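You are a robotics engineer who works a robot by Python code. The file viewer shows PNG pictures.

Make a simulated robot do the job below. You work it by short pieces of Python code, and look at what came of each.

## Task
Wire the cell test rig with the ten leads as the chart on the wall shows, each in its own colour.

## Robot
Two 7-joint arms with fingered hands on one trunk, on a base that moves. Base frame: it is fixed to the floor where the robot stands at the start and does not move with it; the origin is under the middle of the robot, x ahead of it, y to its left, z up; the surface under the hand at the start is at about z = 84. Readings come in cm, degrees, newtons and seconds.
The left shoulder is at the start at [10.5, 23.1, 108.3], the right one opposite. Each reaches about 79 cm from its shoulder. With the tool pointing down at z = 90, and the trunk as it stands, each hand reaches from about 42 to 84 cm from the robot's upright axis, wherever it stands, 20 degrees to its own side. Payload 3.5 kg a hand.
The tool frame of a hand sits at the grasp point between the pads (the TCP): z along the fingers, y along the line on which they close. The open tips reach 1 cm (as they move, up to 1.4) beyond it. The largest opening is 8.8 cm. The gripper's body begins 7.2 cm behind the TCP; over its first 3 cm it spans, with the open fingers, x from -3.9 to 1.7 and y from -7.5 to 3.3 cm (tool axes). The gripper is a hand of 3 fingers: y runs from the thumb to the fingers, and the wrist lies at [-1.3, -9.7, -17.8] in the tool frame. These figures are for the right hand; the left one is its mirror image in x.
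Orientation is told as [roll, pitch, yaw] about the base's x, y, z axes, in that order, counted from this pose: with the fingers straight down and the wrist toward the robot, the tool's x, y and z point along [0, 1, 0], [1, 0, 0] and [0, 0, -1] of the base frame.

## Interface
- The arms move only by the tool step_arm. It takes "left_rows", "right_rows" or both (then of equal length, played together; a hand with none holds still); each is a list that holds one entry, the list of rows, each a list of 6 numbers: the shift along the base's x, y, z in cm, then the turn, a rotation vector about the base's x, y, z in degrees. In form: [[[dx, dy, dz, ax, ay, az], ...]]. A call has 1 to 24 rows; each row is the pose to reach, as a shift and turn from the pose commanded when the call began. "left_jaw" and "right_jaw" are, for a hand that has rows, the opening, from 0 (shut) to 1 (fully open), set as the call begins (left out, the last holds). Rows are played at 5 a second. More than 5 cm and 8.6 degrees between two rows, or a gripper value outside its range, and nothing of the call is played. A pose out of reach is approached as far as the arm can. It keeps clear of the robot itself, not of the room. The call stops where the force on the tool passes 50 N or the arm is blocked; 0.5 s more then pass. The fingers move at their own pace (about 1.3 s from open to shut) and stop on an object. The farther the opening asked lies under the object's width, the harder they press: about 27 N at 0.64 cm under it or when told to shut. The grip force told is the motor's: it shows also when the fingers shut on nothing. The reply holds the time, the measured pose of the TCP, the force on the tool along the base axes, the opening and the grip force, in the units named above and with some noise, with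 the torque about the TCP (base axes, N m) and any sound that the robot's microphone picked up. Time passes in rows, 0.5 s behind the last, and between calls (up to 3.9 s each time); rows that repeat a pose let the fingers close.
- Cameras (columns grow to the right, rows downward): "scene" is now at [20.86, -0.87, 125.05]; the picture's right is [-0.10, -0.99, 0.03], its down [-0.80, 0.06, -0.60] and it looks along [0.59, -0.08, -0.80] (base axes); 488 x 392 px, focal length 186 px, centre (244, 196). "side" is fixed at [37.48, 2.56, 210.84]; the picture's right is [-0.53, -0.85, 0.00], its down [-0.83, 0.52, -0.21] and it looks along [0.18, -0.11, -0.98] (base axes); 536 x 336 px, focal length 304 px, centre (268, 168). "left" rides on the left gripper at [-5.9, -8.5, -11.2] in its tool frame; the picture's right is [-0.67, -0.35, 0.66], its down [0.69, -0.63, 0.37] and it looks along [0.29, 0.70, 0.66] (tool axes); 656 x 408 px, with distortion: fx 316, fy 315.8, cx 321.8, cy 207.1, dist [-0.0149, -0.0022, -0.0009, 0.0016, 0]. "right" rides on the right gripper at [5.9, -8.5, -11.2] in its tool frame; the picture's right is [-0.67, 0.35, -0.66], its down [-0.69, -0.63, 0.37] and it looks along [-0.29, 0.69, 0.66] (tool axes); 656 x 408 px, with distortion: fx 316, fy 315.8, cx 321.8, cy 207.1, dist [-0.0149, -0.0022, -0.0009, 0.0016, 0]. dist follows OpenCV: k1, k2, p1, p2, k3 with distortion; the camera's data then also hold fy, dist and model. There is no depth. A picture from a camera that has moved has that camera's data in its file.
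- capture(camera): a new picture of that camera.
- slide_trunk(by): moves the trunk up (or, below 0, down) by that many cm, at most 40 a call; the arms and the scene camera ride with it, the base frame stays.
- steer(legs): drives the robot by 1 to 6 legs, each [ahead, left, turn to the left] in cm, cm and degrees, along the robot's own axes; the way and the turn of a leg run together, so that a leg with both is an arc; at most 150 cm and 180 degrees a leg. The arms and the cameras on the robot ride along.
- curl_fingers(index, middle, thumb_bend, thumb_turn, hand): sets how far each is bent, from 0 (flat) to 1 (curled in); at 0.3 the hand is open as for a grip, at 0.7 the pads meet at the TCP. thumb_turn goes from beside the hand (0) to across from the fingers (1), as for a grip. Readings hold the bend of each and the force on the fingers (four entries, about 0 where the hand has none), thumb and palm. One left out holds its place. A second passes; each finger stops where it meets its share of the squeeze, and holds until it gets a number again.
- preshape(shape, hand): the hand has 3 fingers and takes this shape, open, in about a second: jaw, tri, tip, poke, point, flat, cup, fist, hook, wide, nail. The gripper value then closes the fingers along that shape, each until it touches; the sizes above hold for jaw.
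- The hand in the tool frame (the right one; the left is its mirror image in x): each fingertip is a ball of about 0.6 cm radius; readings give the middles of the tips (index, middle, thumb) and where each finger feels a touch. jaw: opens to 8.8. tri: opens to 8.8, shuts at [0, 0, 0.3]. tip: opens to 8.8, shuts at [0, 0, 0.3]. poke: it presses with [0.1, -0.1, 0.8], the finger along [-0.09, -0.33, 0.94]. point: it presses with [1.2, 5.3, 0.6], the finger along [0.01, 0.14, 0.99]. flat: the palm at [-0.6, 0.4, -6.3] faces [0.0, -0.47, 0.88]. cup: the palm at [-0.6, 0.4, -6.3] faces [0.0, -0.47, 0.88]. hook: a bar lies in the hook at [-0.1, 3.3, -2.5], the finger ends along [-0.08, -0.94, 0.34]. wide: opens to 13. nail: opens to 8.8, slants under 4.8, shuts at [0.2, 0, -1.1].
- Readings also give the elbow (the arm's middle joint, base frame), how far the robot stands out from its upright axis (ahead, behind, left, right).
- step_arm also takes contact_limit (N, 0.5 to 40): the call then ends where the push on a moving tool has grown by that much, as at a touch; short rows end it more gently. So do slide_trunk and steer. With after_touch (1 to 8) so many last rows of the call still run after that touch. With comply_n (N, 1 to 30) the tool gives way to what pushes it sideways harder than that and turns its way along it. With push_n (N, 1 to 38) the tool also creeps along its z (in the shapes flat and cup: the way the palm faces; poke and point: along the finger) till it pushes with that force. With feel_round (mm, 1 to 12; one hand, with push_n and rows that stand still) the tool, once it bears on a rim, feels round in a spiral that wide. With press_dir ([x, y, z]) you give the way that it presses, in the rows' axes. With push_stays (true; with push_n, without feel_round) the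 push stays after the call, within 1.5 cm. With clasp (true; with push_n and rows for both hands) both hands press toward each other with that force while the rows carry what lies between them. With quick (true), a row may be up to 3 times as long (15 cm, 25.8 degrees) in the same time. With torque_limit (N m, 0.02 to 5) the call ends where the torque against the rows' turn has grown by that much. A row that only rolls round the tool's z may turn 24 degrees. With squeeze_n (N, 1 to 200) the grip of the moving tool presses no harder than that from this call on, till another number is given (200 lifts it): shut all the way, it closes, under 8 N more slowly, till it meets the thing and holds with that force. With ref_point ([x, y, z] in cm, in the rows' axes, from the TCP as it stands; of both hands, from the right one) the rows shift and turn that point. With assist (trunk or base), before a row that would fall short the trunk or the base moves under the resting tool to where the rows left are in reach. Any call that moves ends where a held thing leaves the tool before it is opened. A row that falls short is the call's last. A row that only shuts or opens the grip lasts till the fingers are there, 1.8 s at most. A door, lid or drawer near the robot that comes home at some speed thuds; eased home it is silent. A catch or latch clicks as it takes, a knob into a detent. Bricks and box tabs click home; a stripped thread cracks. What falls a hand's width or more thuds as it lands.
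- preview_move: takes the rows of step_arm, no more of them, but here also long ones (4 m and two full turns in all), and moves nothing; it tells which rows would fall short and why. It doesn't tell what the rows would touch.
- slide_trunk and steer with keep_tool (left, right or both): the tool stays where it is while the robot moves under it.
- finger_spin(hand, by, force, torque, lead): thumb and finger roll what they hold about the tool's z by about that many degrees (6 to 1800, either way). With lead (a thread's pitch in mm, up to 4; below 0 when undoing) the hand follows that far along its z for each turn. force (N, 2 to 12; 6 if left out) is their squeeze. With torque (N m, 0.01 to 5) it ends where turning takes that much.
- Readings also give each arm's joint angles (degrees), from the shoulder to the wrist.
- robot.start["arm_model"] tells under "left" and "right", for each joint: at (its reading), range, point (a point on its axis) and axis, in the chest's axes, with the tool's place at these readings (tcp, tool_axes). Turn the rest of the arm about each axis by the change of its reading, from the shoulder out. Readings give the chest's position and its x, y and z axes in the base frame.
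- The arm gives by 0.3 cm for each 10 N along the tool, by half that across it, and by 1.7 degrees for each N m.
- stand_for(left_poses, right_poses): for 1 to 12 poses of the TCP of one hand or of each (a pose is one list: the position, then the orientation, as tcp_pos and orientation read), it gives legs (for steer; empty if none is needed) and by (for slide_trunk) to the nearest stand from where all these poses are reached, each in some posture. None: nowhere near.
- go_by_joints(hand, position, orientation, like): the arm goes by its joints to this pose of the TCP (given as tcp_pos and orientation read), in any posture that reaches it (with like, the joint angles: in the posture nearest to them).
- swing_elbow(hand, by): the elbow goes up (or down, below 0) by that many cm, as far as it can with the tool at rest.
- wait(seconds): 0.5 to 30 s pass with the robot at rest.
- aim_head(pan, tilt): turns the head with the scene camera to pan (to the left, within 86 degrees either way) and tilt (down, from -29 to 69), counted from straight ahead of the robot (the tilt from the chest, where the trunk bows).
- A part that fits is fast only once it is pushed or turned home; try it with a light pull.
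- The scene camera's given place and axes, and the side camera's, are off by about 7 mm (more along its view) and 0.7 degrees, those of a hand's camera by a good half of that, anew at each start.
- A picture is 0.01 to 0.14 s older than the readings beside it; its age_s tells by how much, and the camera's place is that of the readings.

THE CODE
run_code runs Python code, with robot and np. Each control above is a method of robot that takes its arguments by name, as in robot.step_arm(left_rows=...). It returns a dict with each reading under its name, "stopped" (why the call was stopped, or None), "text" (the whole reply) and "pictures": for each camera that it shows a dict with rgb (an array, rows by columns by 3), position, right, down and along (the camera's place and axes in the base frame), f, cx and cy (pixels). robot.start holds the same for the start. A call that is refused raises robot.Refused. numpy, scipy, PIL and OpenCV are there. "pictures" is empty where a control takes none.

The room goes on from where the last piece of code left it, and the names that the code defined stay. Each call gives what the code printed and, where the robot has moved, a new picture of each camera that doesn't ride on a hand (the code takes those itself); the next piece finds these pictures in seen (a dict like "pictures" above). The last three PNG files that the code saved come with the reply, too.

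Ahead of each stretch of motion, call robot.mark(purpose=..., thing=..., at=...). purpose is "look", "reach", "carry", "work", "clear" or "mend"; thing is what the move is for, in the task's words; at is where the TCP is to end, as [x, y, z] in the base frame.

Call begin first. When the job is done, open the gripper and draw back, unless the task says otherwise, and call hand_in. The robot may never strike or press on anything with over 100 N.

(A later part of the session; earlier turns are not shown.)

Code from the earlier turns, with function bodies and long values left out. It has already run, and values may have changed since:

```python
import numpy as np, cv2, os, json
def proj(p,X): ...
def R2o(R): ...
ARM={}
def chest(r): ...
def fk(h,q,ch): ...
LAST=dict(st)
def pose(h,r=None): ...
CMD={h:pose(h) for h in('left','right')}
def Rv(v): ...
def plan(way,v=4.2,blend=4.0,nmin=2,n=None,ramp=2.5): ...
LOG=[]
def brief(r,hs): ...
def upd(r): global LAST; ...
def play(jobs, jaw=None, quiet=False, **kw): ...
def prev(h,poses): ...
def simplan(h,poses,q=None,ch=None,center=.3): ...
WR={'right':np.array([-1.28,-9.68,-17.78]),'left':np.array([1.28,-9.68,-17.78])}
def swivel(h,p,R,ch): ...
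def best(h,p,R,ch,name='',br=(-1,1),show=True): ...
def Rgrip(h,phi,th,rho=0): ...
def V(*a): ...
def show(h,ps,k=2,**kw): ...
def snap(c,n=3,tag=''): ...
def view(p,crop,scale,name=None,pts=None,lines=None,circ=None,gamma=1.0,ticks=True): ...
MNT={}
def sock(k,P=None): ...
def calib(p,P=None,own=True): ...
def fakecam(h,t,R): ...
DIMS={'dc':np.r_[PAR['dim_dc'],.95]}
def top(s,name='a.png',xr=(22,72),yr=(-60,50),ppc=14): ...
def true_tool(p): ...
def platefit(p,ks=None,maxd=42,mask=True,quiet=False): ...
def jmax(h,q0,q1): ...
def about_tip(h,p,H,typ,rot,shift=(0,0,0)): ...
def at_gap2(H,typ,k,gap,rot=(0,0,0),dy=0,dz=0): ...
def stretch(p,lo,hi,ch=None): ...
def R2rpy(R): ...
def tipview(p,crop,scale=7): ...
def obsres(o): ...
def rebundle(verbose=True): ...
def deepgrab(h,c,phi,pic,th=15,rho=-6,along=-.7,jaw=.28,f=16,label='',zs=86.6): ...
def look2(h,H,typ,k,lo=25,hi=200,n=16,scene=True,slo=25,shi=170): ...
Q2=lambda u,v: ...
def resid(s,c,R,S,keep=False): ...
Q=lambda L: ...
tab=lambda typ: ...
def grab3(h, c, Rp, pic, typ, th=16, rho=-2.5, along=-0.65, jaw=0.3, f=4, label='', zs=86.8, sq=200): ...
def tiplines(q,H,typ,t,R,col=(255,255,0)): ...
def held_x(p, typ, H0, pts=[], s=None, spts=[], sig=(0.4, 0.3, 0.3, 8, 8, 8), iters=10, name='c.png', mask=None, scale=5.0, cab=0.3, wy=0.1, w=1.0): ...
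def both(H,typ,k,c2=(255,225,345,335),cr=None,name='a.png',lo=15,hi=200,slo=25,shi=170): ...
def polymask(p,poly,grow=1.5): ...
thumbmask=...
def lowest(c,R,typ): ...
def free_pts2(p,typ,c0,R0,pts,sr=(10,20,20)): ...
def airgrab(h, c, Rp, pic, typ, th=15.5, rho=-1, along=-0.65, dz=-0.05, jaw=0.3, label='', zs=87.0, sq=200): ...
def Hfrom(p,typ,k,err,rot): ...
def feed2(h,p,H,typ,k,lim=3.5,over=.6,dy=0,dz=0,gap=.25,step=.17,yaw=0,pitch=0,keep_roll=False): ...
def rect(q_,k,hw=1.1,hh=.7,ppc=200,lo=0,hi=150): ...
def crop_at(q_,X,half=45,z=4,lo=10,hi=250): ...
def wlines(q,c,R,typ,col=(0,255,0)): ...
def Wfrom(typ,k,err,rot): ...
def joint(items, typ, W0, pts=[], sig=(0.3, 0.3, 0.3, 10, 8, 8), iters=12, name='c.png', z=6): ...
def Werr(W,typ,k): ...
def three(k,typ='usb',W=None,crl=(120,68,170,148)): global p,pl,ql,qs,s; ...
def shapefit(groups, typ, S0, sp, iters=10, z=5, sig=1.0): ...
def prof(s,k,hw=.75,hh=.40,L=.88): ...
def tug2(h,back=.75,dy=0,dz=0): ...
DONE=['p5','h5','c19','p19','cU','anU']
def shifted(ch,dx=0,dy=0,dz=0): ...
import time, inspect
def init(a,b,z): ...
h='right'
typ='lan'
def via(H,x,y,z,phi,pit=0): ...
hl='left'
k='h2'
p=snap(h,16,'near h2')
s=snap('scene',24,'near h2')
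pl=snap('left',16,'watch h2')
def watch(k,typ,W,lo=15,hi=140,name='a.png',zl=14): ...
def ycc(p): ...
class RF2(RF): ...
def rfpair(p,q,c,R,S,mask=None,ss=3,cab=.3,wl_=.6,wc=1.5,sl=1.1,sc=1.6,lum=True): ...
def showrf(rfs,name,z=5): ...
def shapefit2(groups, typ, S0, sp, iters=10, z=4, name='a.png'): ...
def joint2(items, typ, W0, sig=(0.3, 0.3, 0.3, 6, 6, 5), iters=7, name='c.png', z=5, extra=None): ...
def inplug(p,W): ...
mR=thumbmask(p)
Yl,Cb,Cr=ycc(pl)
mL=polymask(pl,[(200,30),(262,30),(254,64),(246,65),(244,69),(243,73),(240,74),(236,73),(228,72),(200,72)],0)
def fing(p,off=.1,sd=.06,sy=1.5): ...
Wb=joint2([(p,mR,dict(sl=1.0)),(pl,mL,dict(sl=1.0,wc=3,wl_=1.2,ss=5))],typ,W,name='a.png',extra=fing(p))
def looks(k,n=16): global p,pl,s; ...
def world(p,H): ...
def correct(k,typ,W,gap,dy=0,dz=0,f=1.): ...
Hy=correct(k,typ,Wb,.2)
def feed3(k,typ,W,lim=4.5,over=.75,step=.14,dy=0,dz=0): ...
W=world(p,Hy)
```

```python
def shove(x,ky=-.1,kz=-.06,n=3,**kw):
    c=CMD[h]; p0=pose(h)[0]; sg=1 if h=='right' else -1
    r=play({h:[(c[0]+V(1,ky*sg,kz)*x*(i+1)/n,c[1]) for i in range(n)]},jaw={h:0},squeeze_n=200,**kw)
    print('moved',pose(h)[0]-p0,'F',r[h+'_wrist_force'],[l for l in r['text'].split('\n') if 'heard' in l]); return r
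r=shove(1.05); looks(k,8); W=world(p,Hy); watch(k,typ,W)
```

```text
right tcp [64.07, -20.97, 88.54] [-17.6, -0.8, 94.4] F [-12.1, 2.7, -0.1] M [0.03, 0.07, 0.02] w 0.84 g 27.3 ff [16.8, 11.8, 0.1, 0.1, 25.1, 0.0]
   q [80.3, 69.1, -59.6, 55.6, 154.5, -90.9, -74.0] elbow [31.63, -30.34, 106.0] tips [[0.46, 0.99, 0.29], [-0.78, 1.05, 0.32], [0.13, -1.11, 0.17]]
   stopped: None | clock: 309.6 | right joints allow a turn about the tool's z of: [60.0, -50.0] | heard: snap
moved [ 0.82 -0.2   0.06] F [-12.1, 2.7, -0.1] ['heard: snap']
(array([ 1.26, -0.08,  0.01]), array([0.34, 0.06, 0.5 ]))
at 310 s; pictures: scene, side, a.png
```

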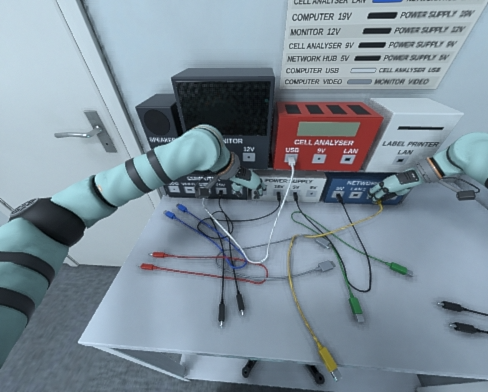

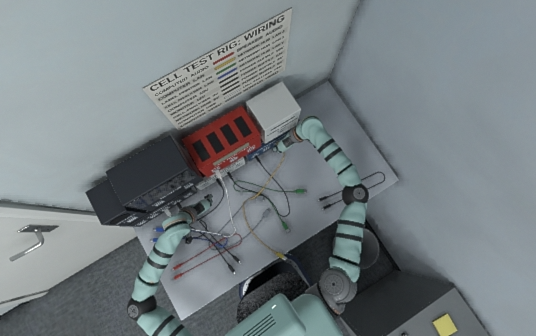

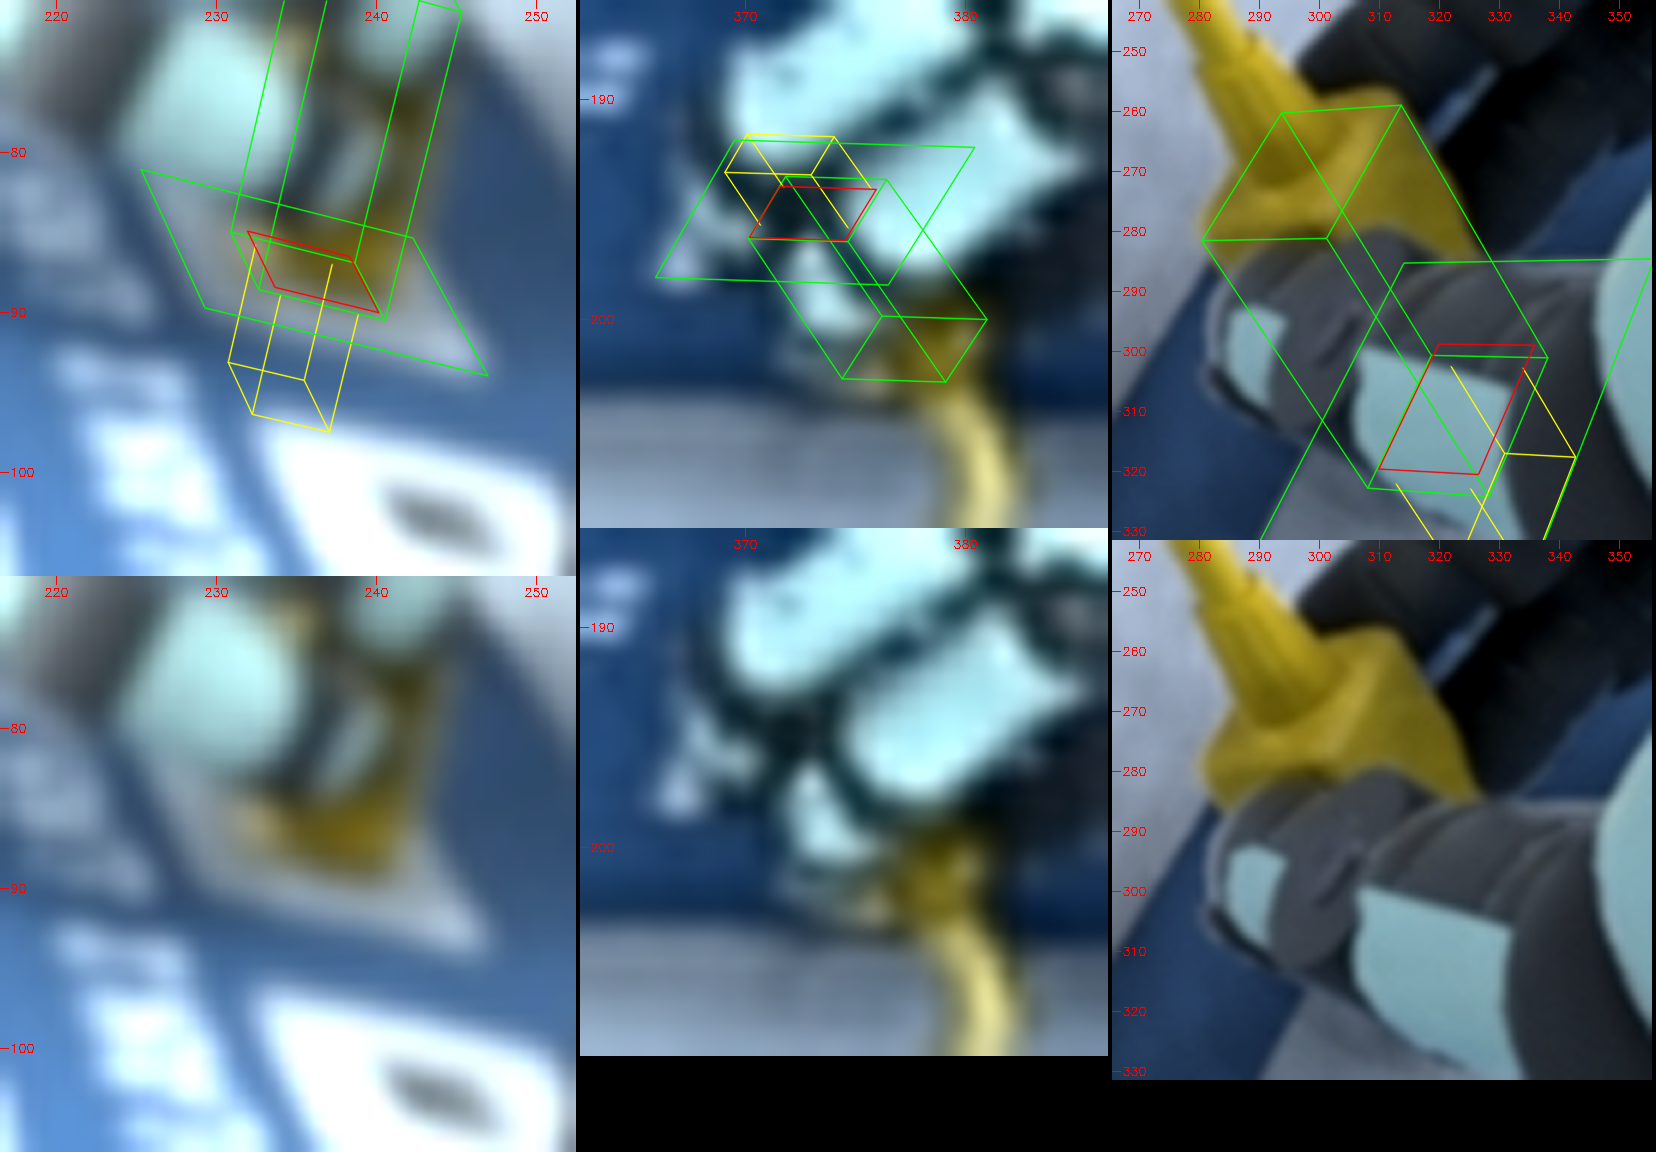

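```python
robot.mark(purpose='work',thing='light pull on the yellow plug in LAN 2',at=[round(float(x),1) for x in CMD[h][0]-V(.5,0,0)])
r=tug2(h,.55,.08,.04); DONE.append('h2') if isinstance(DONE,list) else DONE.update({'h2':'yellow'}) if isinstance(DONE,dict) else DONE.add('h2'); print(DONE)
s=snap('scene',24,'after h2'); platefit(s,maxd=80,mask=False,quiet=True); qs=calib(s)
view(s,(305,335,355,390),14,'a.png')
print(ARM['right']['rng'].tolist()); print({k_:v for k_,v in LAST.items() if 'stand' in k_ or 'base' in k_ or 'out' in k_})
ch=chest(LAST)
for dx,dy in((0,0),(0,-7),(-5,-5),(0,-12),(-4,0)):
    c_=shifted(ch,dx,dy); print(dx,dy)
    best(h,V(27.9,2.3,85.1),Rgrip(h,210,16,-2),c_,' yL'); best(h,*at_gap2(Hy,typ,'cL',-1.2),c_,' cL')
```

```text
pull [2.3, 2.1, 0.5] moved -0.2 []
['p5', 'h5', 'c19', 'p19', 'cU', 'anU', 'h2']
[[-66.0, 170.0], [-23.0, 147.0], [-147.0, 147.0], [2.0, 144.0], [-164.0, 164.0], [-164.0, 164.0], [-172.0, 172.0]]
{"right joints allow a turn about the tool's z of": [60.0, -170.0], 'stands out': [65.9, 26.4, 41.9, 52.8]}
0 0
 yL r | m7 [142, 23, -115, 137, 139, -89, -160] el[35, -2, 125] J7 -166..170 | m8 [160, 12, -126, 136, -73, 64, -36] el[28, 5, 130] J7 -59..-32
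 cL r | m49 [94, 26, -59, 61, 110, -69, -32] el[41, -9, 103] J7 -93..-28 | m53 [107, 30, -87, 61, -74, 51, 111] el[41, -9, 110] J7 54..112
0 -7
 yL r | m15 [136, 16, -105, 124, 149, -103, -154] el[36, -6, 121] J7 -168..165 | m20 [149, 11, -113, 124, -80, 86, -39] el[32, -2, 126] J7 -55..-38
 cL r | m38 [104, 15, -74, 45, 123, -59, -38] el[41, -9, 107] J7 -78..-32 | m39 [110, 16, -89, 45, -70, 52, 108] el[40, -9, 109] J7 67..109
-5 -5
 yL r | m16 [125, 25, -103, 122, 148, -119, -151] el[34, -10, 118] J7 -171..166 | m23 [143, 18, -117, 121, -90, 92, -46] el[29, -4, 125] J7 -74..-46
 cL r | none | none
0 -12
 yL r | m10 [140, 8, -104, 113, 154, -103, -159] el[34, -6, 122] J7 -166..-131 | m31 [133, 10, -100, 113, -99, 112, -44] el[36, -8, 119] J7 -57..-43
 cL r | m13 [111, -3, -83, 15, 143, -63, -52] el[37, -5, 107] J7 -62..-47 | m13 [112, -3, -91, 15, -62, 62, 94] el[37, -5, 107] J7 76..95
-4 0
 yL r | m12 [134, 30, -113, 132, 139, -104, -159] el[33, -6, 122] J7 -171..168 | m13 [156, 16, -130, 131, -78, 70, -43] el[26, 3, 129] J7 -75..-41
 cL r | m38 [98, 18, -59, 40, 118, -71, -46] el[37, -5, 104] J7 -81..-42 | m38 [108, 21, -89, 40, -64, 59, 93] el[37, -5, 109] J7 48..95
at 310 s; pictures: scene, side, a.png
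```

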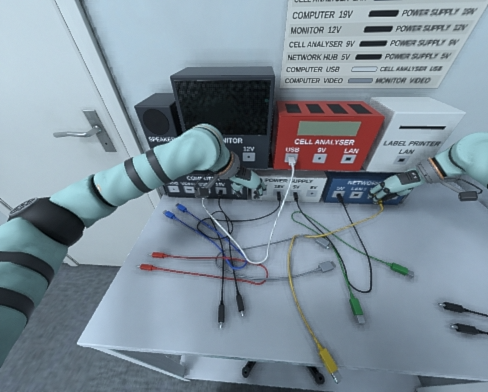

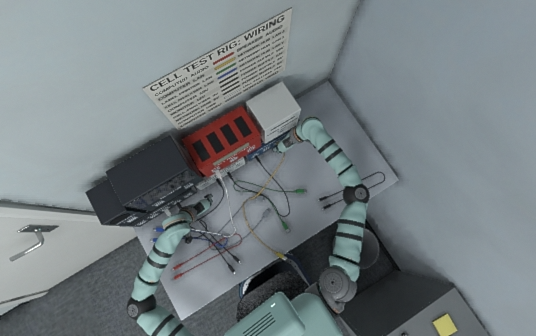

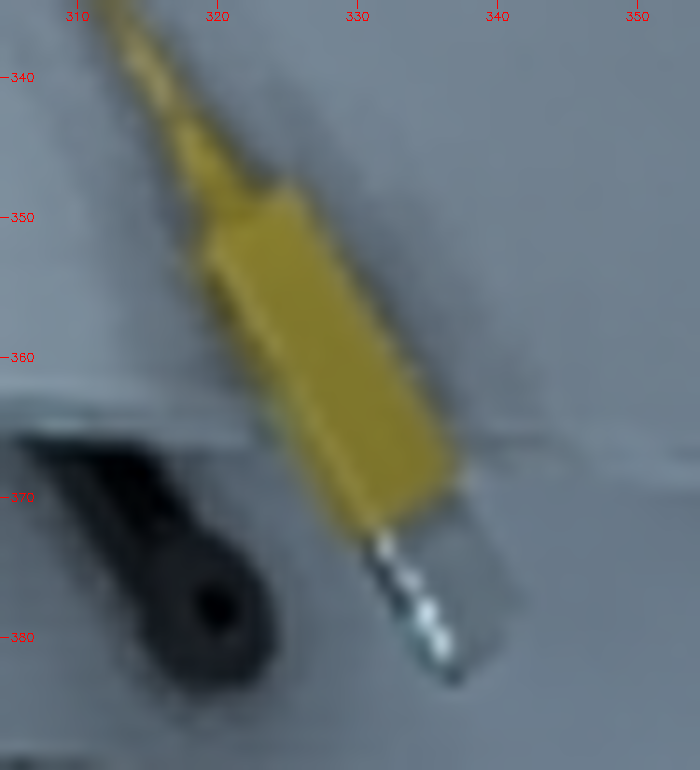

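```python
for i in range(3):
    r_=robot.capture(camera='right'); print([k_ for k_ in r_.keys()][:40] if i==0 else '', r_.get('right_fingertips'), r_.get('right_tcp_pos'))
WyL=free_pts2(s,'lan',V(27.2,2,84.81),Rv([0,0,-150]),{'brt':(319.3,351.7),'blt':(325.5,347.8),'flt':(337.6,368.3),'frt':(331.5,372.6)},sr=(2,2,20))
WyL=joint2([(s,None,dict(sl=.7,sc=1.2,ss=4))],'lan',WyL,sig=(.3,.3,.04,1,2,5),name='a.png',iters=5); print(WyL[0],R2rpy(WyL[1]))
```

```text
['stopped', 'text', 'taken', 'pictures'] None None
 None None
 None None
[26.78  2.37 84.78] [  -0.11   -0.03 -152.74] [ 0.   0.1  0.1 -0.1  0.2 -0.2 -0.3  0.2 -0.  -0.1 -0.  -0.1] +- [0.05 0.07 0.07 1.98 1.97 2.07]
change [-0.02 -0.02  0.02  0.11  0.23 -0.28] +- [0.01 0.01 0.02 0.86 1.2  0.56] tip sd [0.03 0.06] rms [1.6, 7.3]
[26.78  2.4  84.8 ] [  -0.01    0.2  -153.02]
at 310 s; pictures: a.png
```

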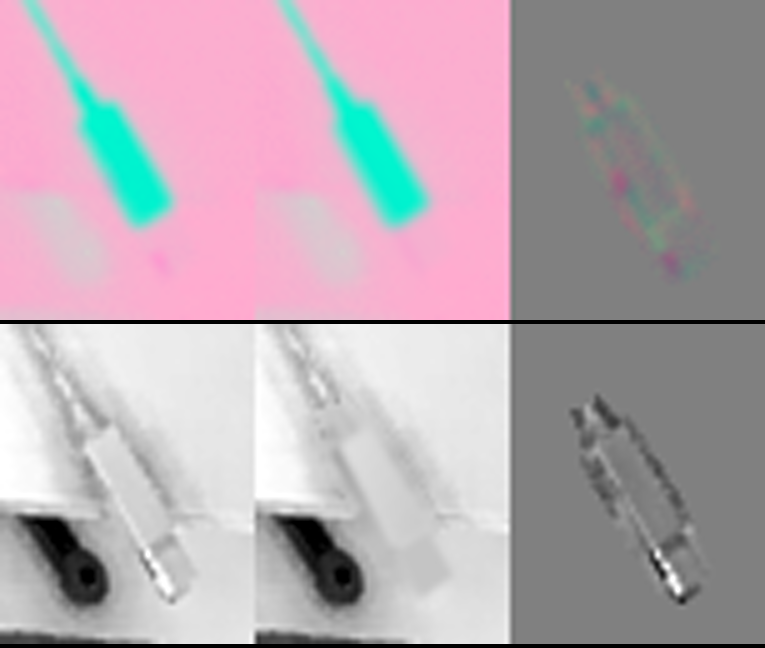

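```python
ch=chest(LAST); phi=207; Rg=Rgrip(h,phi,16,-2); g=WyL[0]+WyL[1]@V(-.65,0,.1)-Rg@V(0,-.08,.32); print(g)
hov=(g+V(0,0,4),Rg); b=best(h,*hov,ch,'hover'); b2=best(h,g,Rg,ch,'grab')
for x_ in sorted([x_ for x_ in swivel(h,*hov,ch) if x_[1][5]>0 and x_[0]>0],key=lambda x_:x_[1][2]): print(round(x_[0]),x_[1].round(),x_[2].round())
c=CMD[h]; ret=[c,(c[0]+V(-1.8,0,3.5),c[1]),(V(54,-19,98),Rv([0,0,-10])@c[1])]
ps=plan(ret,blend=2); sm=simplan(h,ps); q1=sm[-1][0]; print(q1.round())
qh=b[1][1]; print(jmax(h,q1,qh))
for s_ in np.linspace(0,1,11):
    f_=fk(h,q1+(qh-q1)*s_,ch); print(f_[0].round(),(f_[0]+f_[1]@MNT[h][0]).round(),f_[2][3].round())
e=at_gap2(Hy,typ,'cL',.55)
way=[(g,Rg),(g+V(.6,.3,2.5),Rg),via(Hy,33,7,90,185),via(Hy,39,15,92,135),via(Hy,46,21,92.5,85),via(Hy,53,23,91,40),via(Hy,58.5,21.8,88.6,5),(e[0]+V(-2,0,0),e[1]),e]
ps2=plan(way,blend=2.5,v=3.8); show(h,ps2,3,q=b2[1][1])
# left parking / watcher
for t_,w in(((60,42,91.5),(0,0,0)),((60,42,91.5),(0,0,10)),((61,45,89),(-12,0,10))):
    R_=Rv(w)@CMD[hl][1]; q_=fakecam(hl,V(*t_),R_); print(t_,w,q_['position'].round(1),'wrist',(V(*t_)+R_@WR[hl]).round(1),proj(q_,sock('cL')+V(-2,0,0))[0].round()); best(hl,V(*t_),R_,ch,br=(-1,))
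```

```text
[27.47  2.67 85.21]
hover r | m7 [148, 28, -112, 137, 149, -93, -163] el[33, -4, 128] J7 -169..-132 | m7 [160, 22, -120, 137, -74, 78, -41] el[28, 0, 132] J7 -55..-38
grab r | m8 [143, 23, -115, 136, 142, -89, -160] el[35, -1, 125] J7 -166..169 | m9 [161, 11, -126, 135, -69, 64, -36] el[27, 5, 130] J7 -53..-31
4 [ 166.   18. -124.  137.  -67.   71.  -44.] [ 25.   2. 133.]
7 [ 160.   22. -120.  137.  -74.   78.  -41.] [ 28.   0. 132.]
7 [ 154.   25. -116.  137.  -80.   86.  -39.] [ 31.  -2. 130.]
7 [ 148.   28. -112.  137.  -87.   93.  -38.] [ 33.  -4. 128.]
7 [ 142.   30. -107.  137.  -92.  101.  -38.] [ 35.  -5. 126.]
7 [ 136.   32. -102.  137.  -98.  110.  -39.] [ 37.  -7. 124.]
6 [ 130.   33.  -98.  138. -104.  118.  -41.] [ 38.  -8. 121.]
6 [ 123.   34.  -93.  138. -111.  128.  -44.] [ 39.  -9. 118.]
6 [ 117.   34.  -88.  138. -119.  138.  -48.] [ 40. -10. 115.]
6 [ 111.   33.  -83.  138. -130.  152.  -56.] [ 41. -10. 112.]
[  51.   75.   -7.   94.  138. -103.  -30.]
max x 64.8 min z 88.0 cam z 98.1 elbow y -35..0
[ 54. -19.  98.] [ 44. -27. 107.] [ 24. -35. 102.]
[ 60. -12. 100.] [ 48. -19. 106.] [ 28. -33. 102.]
[ 64.  -3. 104.] [ 51. -11. 106.] [ 32. -30. 103.]
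[ 64.   8. 110.] [ 52.  -2. 108.] [ 35. -27. 106.]
[ 58.  19. 116.] [ 51.   7. 110.] [ 38. -23. 109.]
[ 47.  29. 118.] [ 47.  15. 112.] [ 39. -19. 113.]
[ 33.  34. 114.] [ 41.  21. 111.] [ 39. -15. 117.]
[ 22.  33. 106.] [ 35.  24. 108.] [ 38. -11. 121.]
[17. 25. 95.] [ 30.  24. 103.] [ 36.  -7. 125.]
[20. 14. 89.] [29. 20. 99.] [ 32.  -3. 129.]
[27.  3. 89.] [31. 14. 98.] [ 28.   0. 132.]
[28.5  3.3 87.9] [ 135.   31. -105.  134.  -99.  108.  -39.] 0.0 el [ 37.  -6. 123.] wr [ 27.  14. 105.]
[34.4  7.7 90.6] [ 133.   32. -104.  112.  -93.  119.  -48.] 0.0 el [ 37.  -7. 122.] wr [ 38.  18. 108.]
[36.8 10.8 91.5] [ 129.   30. -104.   98.  -86.  123.  -41.] 0.0 el [ 38.  -7. 120.] wr [ 44.  19. 109.]
[39.3 14.  92.4] [ 125.   29. -100.   87.  -79.  124.  -28.] 0.0 el [ 39.  -7. 118.] wr [ 49.  19. 110.]
[41.9 16.5 92.7] [120.  29. -95.  78. -75. 120. -10.] 0.0 el [ 40.  -7. 116.] wr [ 52.  18. 110.]
[44.6 19.  92.9] [114.  30. -88.  73. -71. 111.  13.] 0.0 el [ 41.  -8. 113.] wr [ 55.  16. 110.]
[47.5 20.8 92.6] [109.  31. -81.  72. -70.  98.  36.] 0.0 el [ 41. -10. 111.] wr [ 56.  15. 110.]
[50.6 21.9 91.9] [105.  33. -77.  75. -72.  83.  61.] 0.0 el [ 41. -11. 109.] wr [ 56.  13. 109.]
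[53.7 22.3 90.8] [103.  35. -76.  78. -77.  68.  87.] 0.0 el [ 41. -13. 109.] wr [ 56.  12. 108.]
[57.  21.9 89.3] [103.  37. -80.  81. -85.  53. 117.] 0.0 el [ 41. -13. 109.] wr [ 55.  11. 107.]
[62.2 21.5 88.5] [103.  32. -81.  68. -85.  53. 118.] 0.0 el [ 41. -11. 108.] wr [ 59.  11. 106.]
32 rows; max step 43.18 352.78 157.26
(60, 42, 91.5) (0, 0, 0) [ 50.1  50.2 100.7] wrist [ 54.1  50.7 108.9] [269. 137.]
 l | m48 [56, 49, -4, 90, 116, -113, -31] el[31, 57, 93] J7 -82..-30
(60, 42, 91.5) (0, 0, 10) [ 48.8  48.3 100.7] wrist [ 52.7  49.5 108.9] [278. 103.]
 l | m49 [54, 50, -5, 95, 108, -108, -22] el[30, 58, 93] J7 -75..-22
(61, 45, 89) (-12, 0, 10) [49.6 53.  96.5] wrist [ 53.4  55.9 104.3] [297.  87.]
 l | m47 [48, 56, -6, 87, 117, -90, -40] el[27, 61, 94] J7 -115..-39
at 310 s; pictures: none, as the robot has not moved
```

```python
def jline(h,q0,q1,ch=None,verbose=False):
    ch=ch or chest(LAST); F=[fk(h,q0+(q1-q0)*s_,ch) for s_ in np.linspace(0,1,21)]; T=np.array([f_[0] for f_ in F]); a,b=T[0],T[-1]
    u=np.clip((T-a)@(b-a)/max((b-a)@(b-a),1e-6),0,1); d=np.linalg.norm(T-a-u[:,None]*(b-a),axis=1)
    if verbose:
        for f_ in F[::2]: print(f_[0].round(),(f_[0]+f_[1]@MNT[h][0]).round(),f_[2][3].round())
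    return 'off line %.0f x %.0f..%.0f y %.0f..%.0f zmin %.0f'%(d.max(),T[:,0].min(),T[:,0].max(),T[:,1].min(),T[:,1].max(),T[:,2].min())
print([ (l_.get('text','')[:0]) for l_ in LOG[:0]])
for st,ph0,th0 in(((46,-14,98),-10,16),((48,-10,100),10,16),((50,-4,104),30,16),((46,-6,100),40,16)):
  R1=Rgrip(h,ph0,th0,-2); ps=plan([c,(c[0]+V(-1.8,0,3.5),c[1]),(V(*st),R1)],blend=2); sm=simplan(h,ps); q1=sm[-1][0]
  for en,ph1 in(((27.5,2.7,89.2),207),((36,4,96),170),((42,6,100),140)):
    R2=Rgrip(h,ph1,16,-2); o=[x_ for x_ in swivel(h,V(*en),R2,ch) if x_[1][5]>0 and x_[0]>5]; o=min(o,key=lambda x_:np.abs(x_[1]-q1).sum())
    print(st,ph0,q1.round(),round(max(x_[1] for x_ in sm),1),'->',en,o[1].round(),jline(h,q1,o[1]))
best(h,V(44.7,-18.1,85.2),Rgrip(h,248,16,-2),ch,'g1'); best(h,V(35.6,-5.5,85.2),Rgrip(h,180,16,-2),ch,'g2')
```

```text
[]
(46, -14, 98) -10 [ 35.  82.   5. 117. 136. -90. -17.] 0.0 -> (27.5, 2.7, 89.2) [ 148.   28. -112.  137.  -87.   93.  -38.] off line 37 x 15..57 y -14..28 zmin 88
(46, -14, 98) -10 [ 35.  82.   5. 117. 136. -90. -17.] 0.0 -> (36, 4, 96) [ 134.   43. -103.  111.  -94.  131.  -50.] off line 31 x 30..61 y -14..22 zmin 95
(46, -14, 98) -10 [ 35.  82.   5. 117. 136. -90. -17.] 0.0 -> (42, 6, 100) [ 134.   42. -106.   88.  -89.  142.  -47.] off line 27 x 39..65 y -14..21 zmin 98
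(48, -10, 100) 10 [  57.   76.  -13.  108.  148. -101.  -27.] 0.0 -> (27.5, 2.7, 89.2) [ 148.   28. -112.  137.  -87.   93.  -38.] off line 39 x 16..58 y -10..31 zmin 89
(48, -10, 100) 10 [  57.   76.  -13.  108.  148. -101.  -27.] 0.0 -> (36, 4, 96) [ 139.   42. -109.  111.  -88.  125.  -50.] off line 34 x 31..63 y -10..26 zmin 95
(48, -10, 100) 10 [  57.   76.  -13.  108.  148. -101.  -27.] 0.0 -> (42, 6, 100) [ 134.   42. -106.   88.  -89.  142.  -47.] off line 30 x 40..67 y -10..23 zmin 99
(50, -4, 104) 30 [  81.   67.  -32.   95.  161. -113.  -34.] 0.0 -> (27.5, 2.7, 89.2) [ 148.   28. -112.  137.  -87.   93.  -38.] off line 39 x 18..59 y -4..34 zmin 89
(50, -4, 104) 30 [  81.   67.  -32.   95.  161. -113.  -34.] 0.0 -> (36, 4, 96) [ 139.   42. -109.  111.  -88.  125.  -50.] off line 35 x 32..65 y -4..29 zmin 96
(50, -4, 104) 30 [  81.   67.  -32.   95.  161. -113.  -34.] 0.0 -> (42, 6, 100) [ 134.   42. -106.   88.  -89.  142.  -47.] off line 33 x 41..69 y -4..26 zmin 100
(46, -6, 100) 40 [  73.   74.  -32.  102.  163. -112.  -45.] 2.5 -> (27.5, 2.7, 89.2) [ 160.   22. -120.  137.  -74.   78.  -41.] off line 39 x 18..56 y -7..34 zmin 88
(46, -6, 100) 40 [  73.   74.  -32.  102.  163. -112.  -45.] 2.5 -> (36, 4, 96) [ 139.   42. -109.  111.  -88.  125.  -50.] off line 34 x 31..63 y -7..28 zmin 95
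(46, -6, 100) 40 [  73.   74.  -32.  102.  163. -112.  -45.] 2.5 -> (42, 6, 100) [ 134.   42. -106.   88.  -89.  142.  -47.] off line 31 x 40..68 y -7..25 zmin 99
g1 r | m7 [37, 65, -19, 137, 94, -151, 127] el[22, -34, 94] J7 125..134 | m6 [133, 81, -138, 138, -157, 88, -98] el[27, -31, 121] J7 -167..-94
g2 r | m17 [124, 52, -115, 126, 147, -114, -150] el[37, -18, 119] J7 -166..-124 | m18 [134, 46, -126, 126, -97, 100, -43] el[36, -15, 123] J7 -68..-42
at 310 s; pictures: none, as the robot has not moved
```

```python
c=CMD[h]; A_=(V(43,-19,98),Rgrip(h,-15,16,-2)); ps=[c,c]+plan([c,(c[0]+V(-1.8,0,3.5),c[1]),(V(55,-20,97),c[1]),A_],blend=2.5); sm=simplan(h,ps); q1=sm[-1][0]; print(q1.round(),max(x_[1] for x_ in sm))
for en,ph1 in(((36,-8,96),170),((34,-4,95),185)):
    R2=Rgrip(h,ph1,16,-2); o=[x_ for x_ in swivel(h,V(*en),R2,ch) if x_[1][5]>0 and x_[0]>5]; o=min(o,key=lambda x_:np.abs(x_[1]-q1).sum()); print(en,o[1].round(),jline(h,q1,o[1],verbose=True))
cl=CMD[hl]; LP=(V(60.5,44,90),Rv([-8,0,10])@cl[1]); pL=plan([cl,(V(59,26,94),cl[1]),(V(59,37,94),Rv([-4,0,5])@cl[1]),LP],n=len(ps)); show(hl,pL,3)
q_=fakecam(hl,*LP); print(q_['position'],proj(q_,sock('cL')+V(-2,0,0))[0].round())
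```

```text
[ 12.  84.  27. 119. 139. -91. -20.] 8.095230401612593e-09
[ 43. -19.  98.] [ 32. -25. 107.] [ 13. -39. 103.]
[ 51. -17. 100.] [ 38. -22. 105.] [ 17. -38. 102.]
[ 57. -13. 104.] [ 43. -18. 104.] [ 20. -37. 102.]
[ 60.  -6. 111.] [ 48. -14. 105.] [ 23. -36. 102.]
[ 57.   2. 116.] [ 50.  -8. 107.] [ 27. -34. 104.]
[ 50.  10. 118.] [ 50.  -2. 109.] [ 29. -33. 106.]
[ 41.  15. 114.] [ 49.   3. 109.] [ 32. -31. 109.]
[ 34.  15. 106.] [ 46.   6. 107.] [ 33. -29. 112.]
[31. 10. 98.] [ 45.   6. 105.] [ 33. -27. 116.]
[33.  1. 94.] [ 45.   4. 103.] [ 33. -25. 120.]
[36. -8. 96.] [ 46.  -1. 105.] [ 31. -23. 124.]
(36, -8, 96) [ 137.   64. -113.  124. -105.  133.  -61.] off line 31 x 31..60 y -19..16 zmin 94
[ 43. -19.  98.] [ 32. -25. 107.] [ 13. -39. 103.]
[ 51. -16. 100.] [ 37. -21. 104.] [ 17. -38. 101.]
[ 57. -11. 104.] [ 43. -17. 104.] [ 20. -37. 101.]
[ 59.  -4. 111.] [ 47. -12. 105.] [ 24. -35. 101.]
[ 56.   5. 117.] [ 49.  -5. 107.] [ 28. -33. 103.]
[ 47.  13. 119.] [ 49.   1. 109.] [ 31. -31. 105.]
[ 37.  19. 115.] [ 46.   7. 110.] [ 34. -28. 109.]
[ 29.  19. 107.] [ 42.  11. 108.] [ 35. -26. 113.]
[26. 14. 99.] [ 40.  12. 105.] [ 36. -23. 117.]
[29.  5. 94.] [ 40.  10. 103.] [ 35. -20. 122.]
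[34. -4. 95.] [ 42.   6. 104.] [ 33. -18. 126.]
(34, -4, 95) [ 141.   55. -112.  129. -100.  122.  -57.] off line 32 x 26..59 y -19..19 zmin 94
[60.  20.3 92.8] [ 84.  47. -49.  94. 104. -78. -15.] 0.0 el [ 38.  51. 103.] wr [ 54.  29. 110.]
[59.  29.8 94. ] [ 75.  60. -39.  99. 112. -80. -22.] 0.0 el [ 33.  58. 102.] wr [ 53.  39. 111.]
[59.5 39.1 92.8] [ 60.  66. -25.  96. 117. -82. -32.] 0.0 el [ 29.  62. 100.] wr [ 52.  49. 109.]
[60.5 44.  90. ] [ 51.  61. -12.  90. 116. -87. -37.] 0.0 el [27. 62. 96.] wr [ 53.  54. 106.]
11 rows; max step 3.29 2.5 2.5
[49.19 51.5  98.08] [291.  94.]
at 310 s; pictures: none, as the robot has not moved
```

```python
robot.mark(purpose='clear',thing='let go of the yellow plug in LAN 2',at=[43,-19,98])
r=play({h:ps,hl:pL},jaw={h:.36})
B_=(V(35,-5,96),Rgrip(h,178,16,-2)); q1=np.array(LAST[h+'_joint angles'])
o=[x_ for x_ in swivel(h,*B_,chest(LAST)) if x_[1][5]>0 and x_[0]>5]; o=min(o,key=lambda x_:np.abs(x_[1]-q1).sum()); qB=o[1]; print(qB.round(),jline(h,q1,qB,verbose=True))
```

```text
right tcp [43.03, -19.15, 97.99] [-16.2, -1.7, 75.0] F [-0.7, -0.5, -0.2] M [0.01, 0.01, 0.02] w 3.08 g 0.2 ff [0.1, 0.1, 0.0, 0.0, 0.1, 0.0]
   q [62.8, 123.0, -49.4, 121.4, 160.0, -54.8, -59.4] elbow [9.09, -35.66, 119.71] tips [[0.51, 2.25, 0.34], [-0.93, 2.1, 0.27], [-0.03, -2.4, 0.19]]
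left tcp [60.33, 43.81, 89.71] [21.8, -4.8, -78.9] F [-0.4, 0.2, -0.8] M [0.0, -0.01, 0.0] w 3.01 g 0.0 ff [0.0, 0.0, 0.0, 0.1, 0.0, 0.1]
   q [58.0, 73.9, -32.3, 92.0, 123.7, -68.4, -44.3] elbow [26.06, 63.98, 102.02] tips [[-0.51, 2.26, 0.41], [0.93, 2.2, 0.32], [-0.12, -2.34, 0.29]]
   stopped: None | clock: 313.8 | left joints allow a turn about the tool's z of: [200.0, -140.0] | right joints allow a turn about the tool's z of: [50.0, -40.0]
[ 43. -19.  98.] [ 32. -25. 107.] [  9. -36. 120.]
[ 50. -19.  99.] [ 37. -25. 104.] [ 12. -37. 117.]
[ 56. -17. 103.] [ 42. -23. 103.] [ 14. -37. 116.]
[ 58. -10. 108.] [ 46. -19. 104.] [ 18. -37. 115.]
[ 56.  -2. 112.] [ 49. -14. 105.] [ 21. -36. 114.]
[ 49.   6. 114.] [ 49.  -7. 107.] [ 24. -34. 115.]
[ 40.  11. 111.] [ 48.  -1. 108.] [ 27. -32. 116.]
[ 32.  11. 106.] [ 45.   3. 107.] [ 30. -30. 118.]
[29.  7. 99.] [ 43.   4. 105.] [ 31. -27. 120.]
[30.  1. 95.] [ 43.   4. 104.] [ 32. -23. 123.]
[35. -5. 96.] [ 44.   4. 105.] [ 32. -20. 126.]
[ 140.   58. -113.  126. -101.  127.  -59.] off line 26 x 29..58 y -20..12 zmin 95
at 314 s; pictures: scene, side
```

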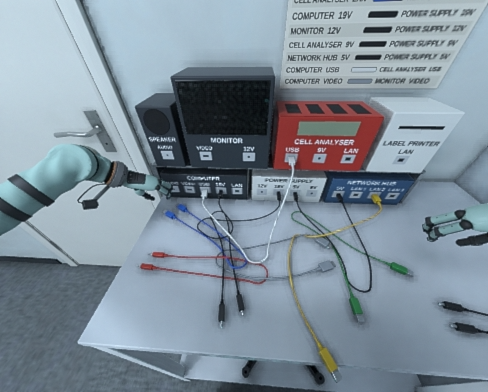

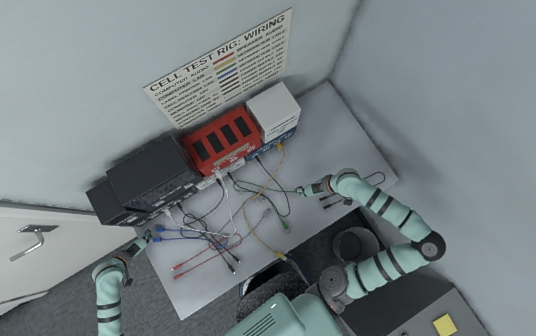

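```python
s=snap('scene',24,'clear table'); platefit(s,maxd=80,mask=False,quiet=True); sClear=s; top(s,'a.png',xr=(22,70),yr=(-40,48),ppc=16)
def gbj(h,P_,q,purpose='reach',thing=''):
    robot.mark(purpose=purpose,thing=thing,at=[round(float(x),1) for x in P_[0]])
    r=upd(robot.go_by_joints(hand=h,position=[float(x) for x in P_[0]],orientation=[float(x) for x in R2o(P_[1])],like=[float(x) for x in q])); m=pose(h)
    CMD[h]=P_ if (not r['stopped'] and np.linalg.norm(m[0]-P_[0])<1) else m; brief(r,{h:0}); return r
try: r=gbj(h,B_,qB,thing='yellow lead, other plug')
except robot.Refused as e_: print('refused',e_)
```

```text
right tcp [34.88, -5.17, 95.95] [-16.2, -2.3, -92.1] F [0.0, 0.3, -0.4] M [0.01, -0.03, -0.01] w 3.08 g 0.1 ff [0.0, 0.1, 0.0, 0.0, 0.0, 0.1]
   q [140.6, 58.0, -113.1, 126.8, -99.9, 126.2, -58.5] elbow [31.75, -19.2, 126.64] tips [[0.54, 2.18, 0.41], [-0.93, 2.1, 0.27], [-0.03, -2.4, 0.19]]
   stopped: None | clock: 318.9
at 319 s; pictures: scene, side, a.png
```

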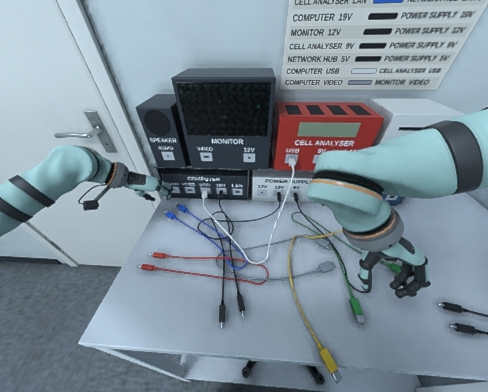

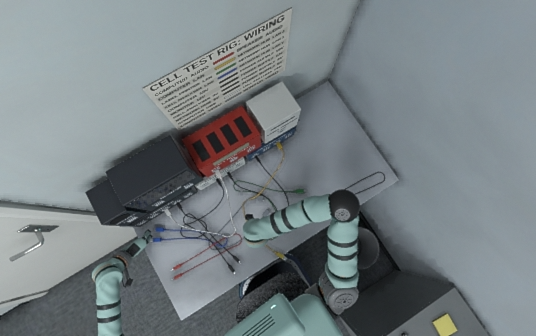

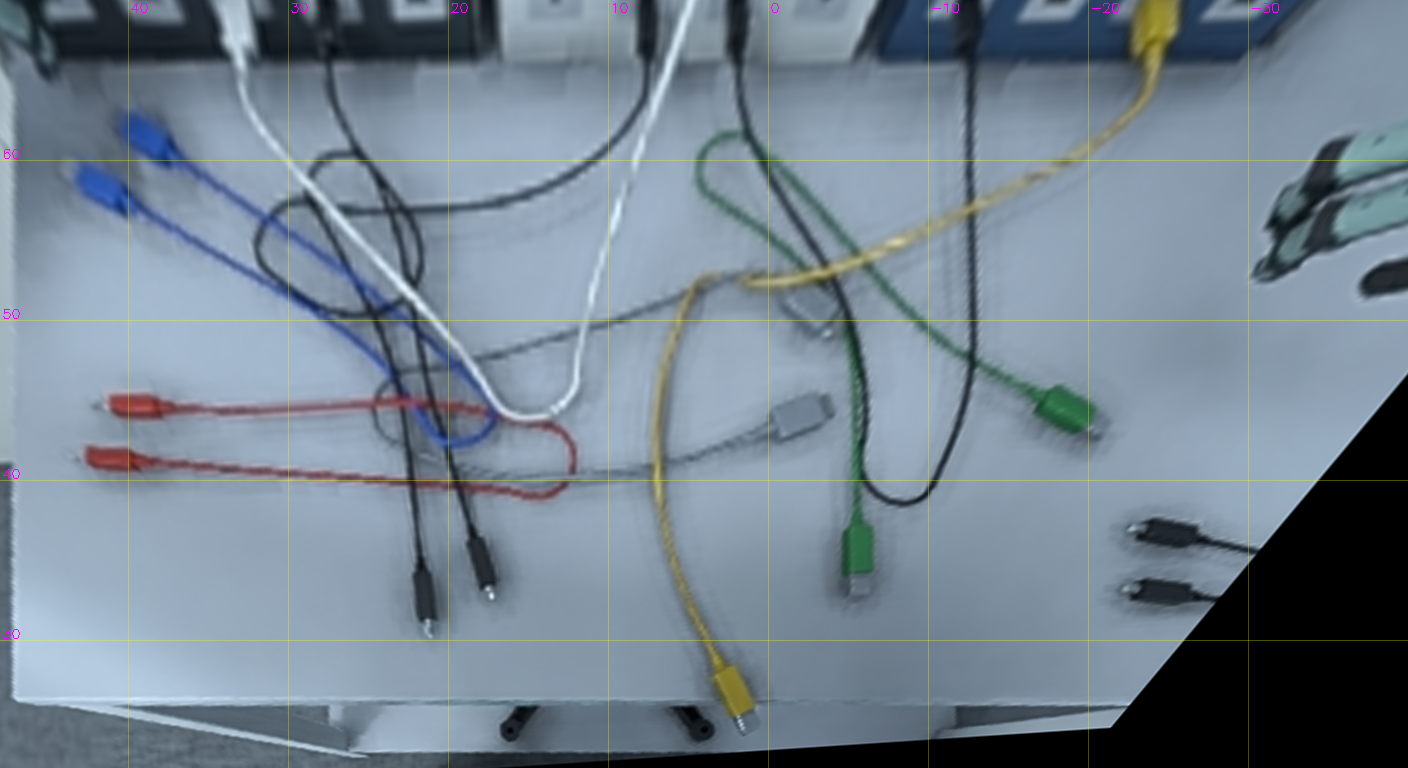

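```python
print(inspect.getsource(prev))
Rg=Rgrip(h,206,16,-2); hov=(g+V(0,0,3.6),Rg)
ps=plan([CMD[h],hov],v=3.6); rr=prev({h:ps+plan([hov,(g-V(0,0,.3),Rg)])})
```

```text
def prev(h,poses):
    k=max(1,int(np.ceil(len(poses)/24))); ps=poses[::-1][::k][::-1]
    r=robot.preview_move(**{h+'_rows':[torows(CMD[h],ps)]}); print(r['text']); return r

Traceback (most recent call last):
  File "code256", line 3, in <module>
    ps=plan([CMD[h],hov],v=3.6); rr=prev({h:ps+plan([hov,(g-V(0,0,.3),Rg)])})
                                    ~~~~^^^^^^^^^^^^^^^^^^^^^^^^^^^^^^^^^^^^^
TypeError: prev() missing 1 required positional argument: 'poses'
at 319 s; pictures: none, as the robot has not moved
```

```python
rr=prev(h,ps+plan([hov,(g-V(0,0,.3),Rg)])); show(h,ps,2)
```

```text
every row is in reach
right fingertips at the last pose, as now bent (base frame): [[28.7, 0.9, 84.5], [27.5, 0.4, 84.9], [26.4, 4.7, 84.6]]
[34.6 -4.6 95.7] [ 138.   58. -110.  127. -102.  128.  -58.] 0.0 el [ 33. -20. 125.] wr [ 38.   6. 113.]
[32.  -2.  93.2] [ 135.   50. -106.  132. -101.  122.  -51.] 0.0 el [ 35. -16. 125.] wr [ 34.   9. 110.]
[28.8  1.4 90. ] [ 133.   38. -103.  136. -100.  114.  -42.] 0.0 el [ 37. -10. 123.] wr [ 28.  12. 107.]
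[27.5  2.7 88.8] [ 133.   32. -102.  137. -100.  111.  -38.] 0.0 el [ 37.  -7. 123.] wr [ 26.  14. 106.]
7 rows; max step 2.82 6.1 6.1
at 319 s; pictures: scene, side
```

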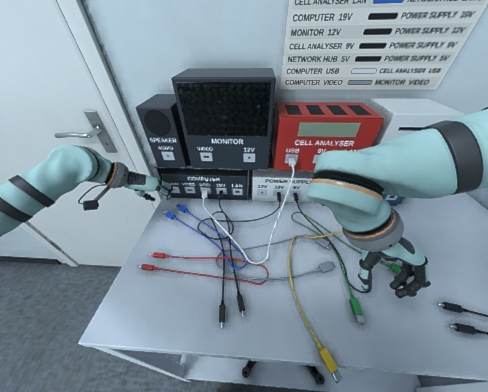

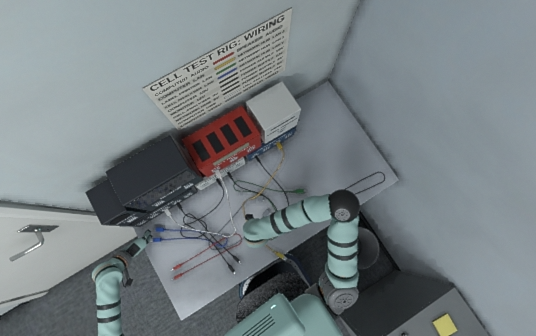

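```python
robot.mark(purpose='reach',thing='yellow lead, other plug',at=[27.5,2.7,85.2])
r=play({h:ps}); pH=p=snap(h,16,'hover yL')
view(stretch(p,10,220),(190,215,350,375),6,'b.png',lines=wlines(calib(p),*WyL,'lan'))
WyL2=joint2([(p,thumbmask(p,verbose=True,rng=40) if False else None,dict(sl=1.0,lum=False))],'lan',WyL,sig=(.4,.4,.04,2,2,5),name='a.png',iters=6); print(WyL2[0],R2rpy(WyL2[1]))
```

```text
right tcp [27.51, 2.71, 88.75] [-15.8, -2.1, -64.0] F [0.2, 0.5, 0.4] M [0.0, 0.01, 0.01] w 3.08 g 0.0 ff [0.1, 0.1, 0.0, 0.0, 0.0, 0.0]
   q [130.4, 33.1, -98.9, 138.2, -102.9, 115.7, -38.4] elbow [37.71, -7.78, 121.55] tips [[0.54, 2.18, 0.41], [-0.93, 2.1, 0.27], [-0.03, -2.4, 0.19]]
   stopped: None | clock: 320.6 | right joints allow a turn about the tool's z of: [190.0, -10.0]
change [-0.31 -0.21 -0.02 -1.04  0.33 -1.02] +- [0.01 0.01 0.01 0.49 0.26 0.17] tip sd [0.01 0.01] rms [2.6]
[26.96  2.72 84.78] [  -1.05    0.52 -154.04]
at 321 s; pictures: scene, side, b.png, a.png
```

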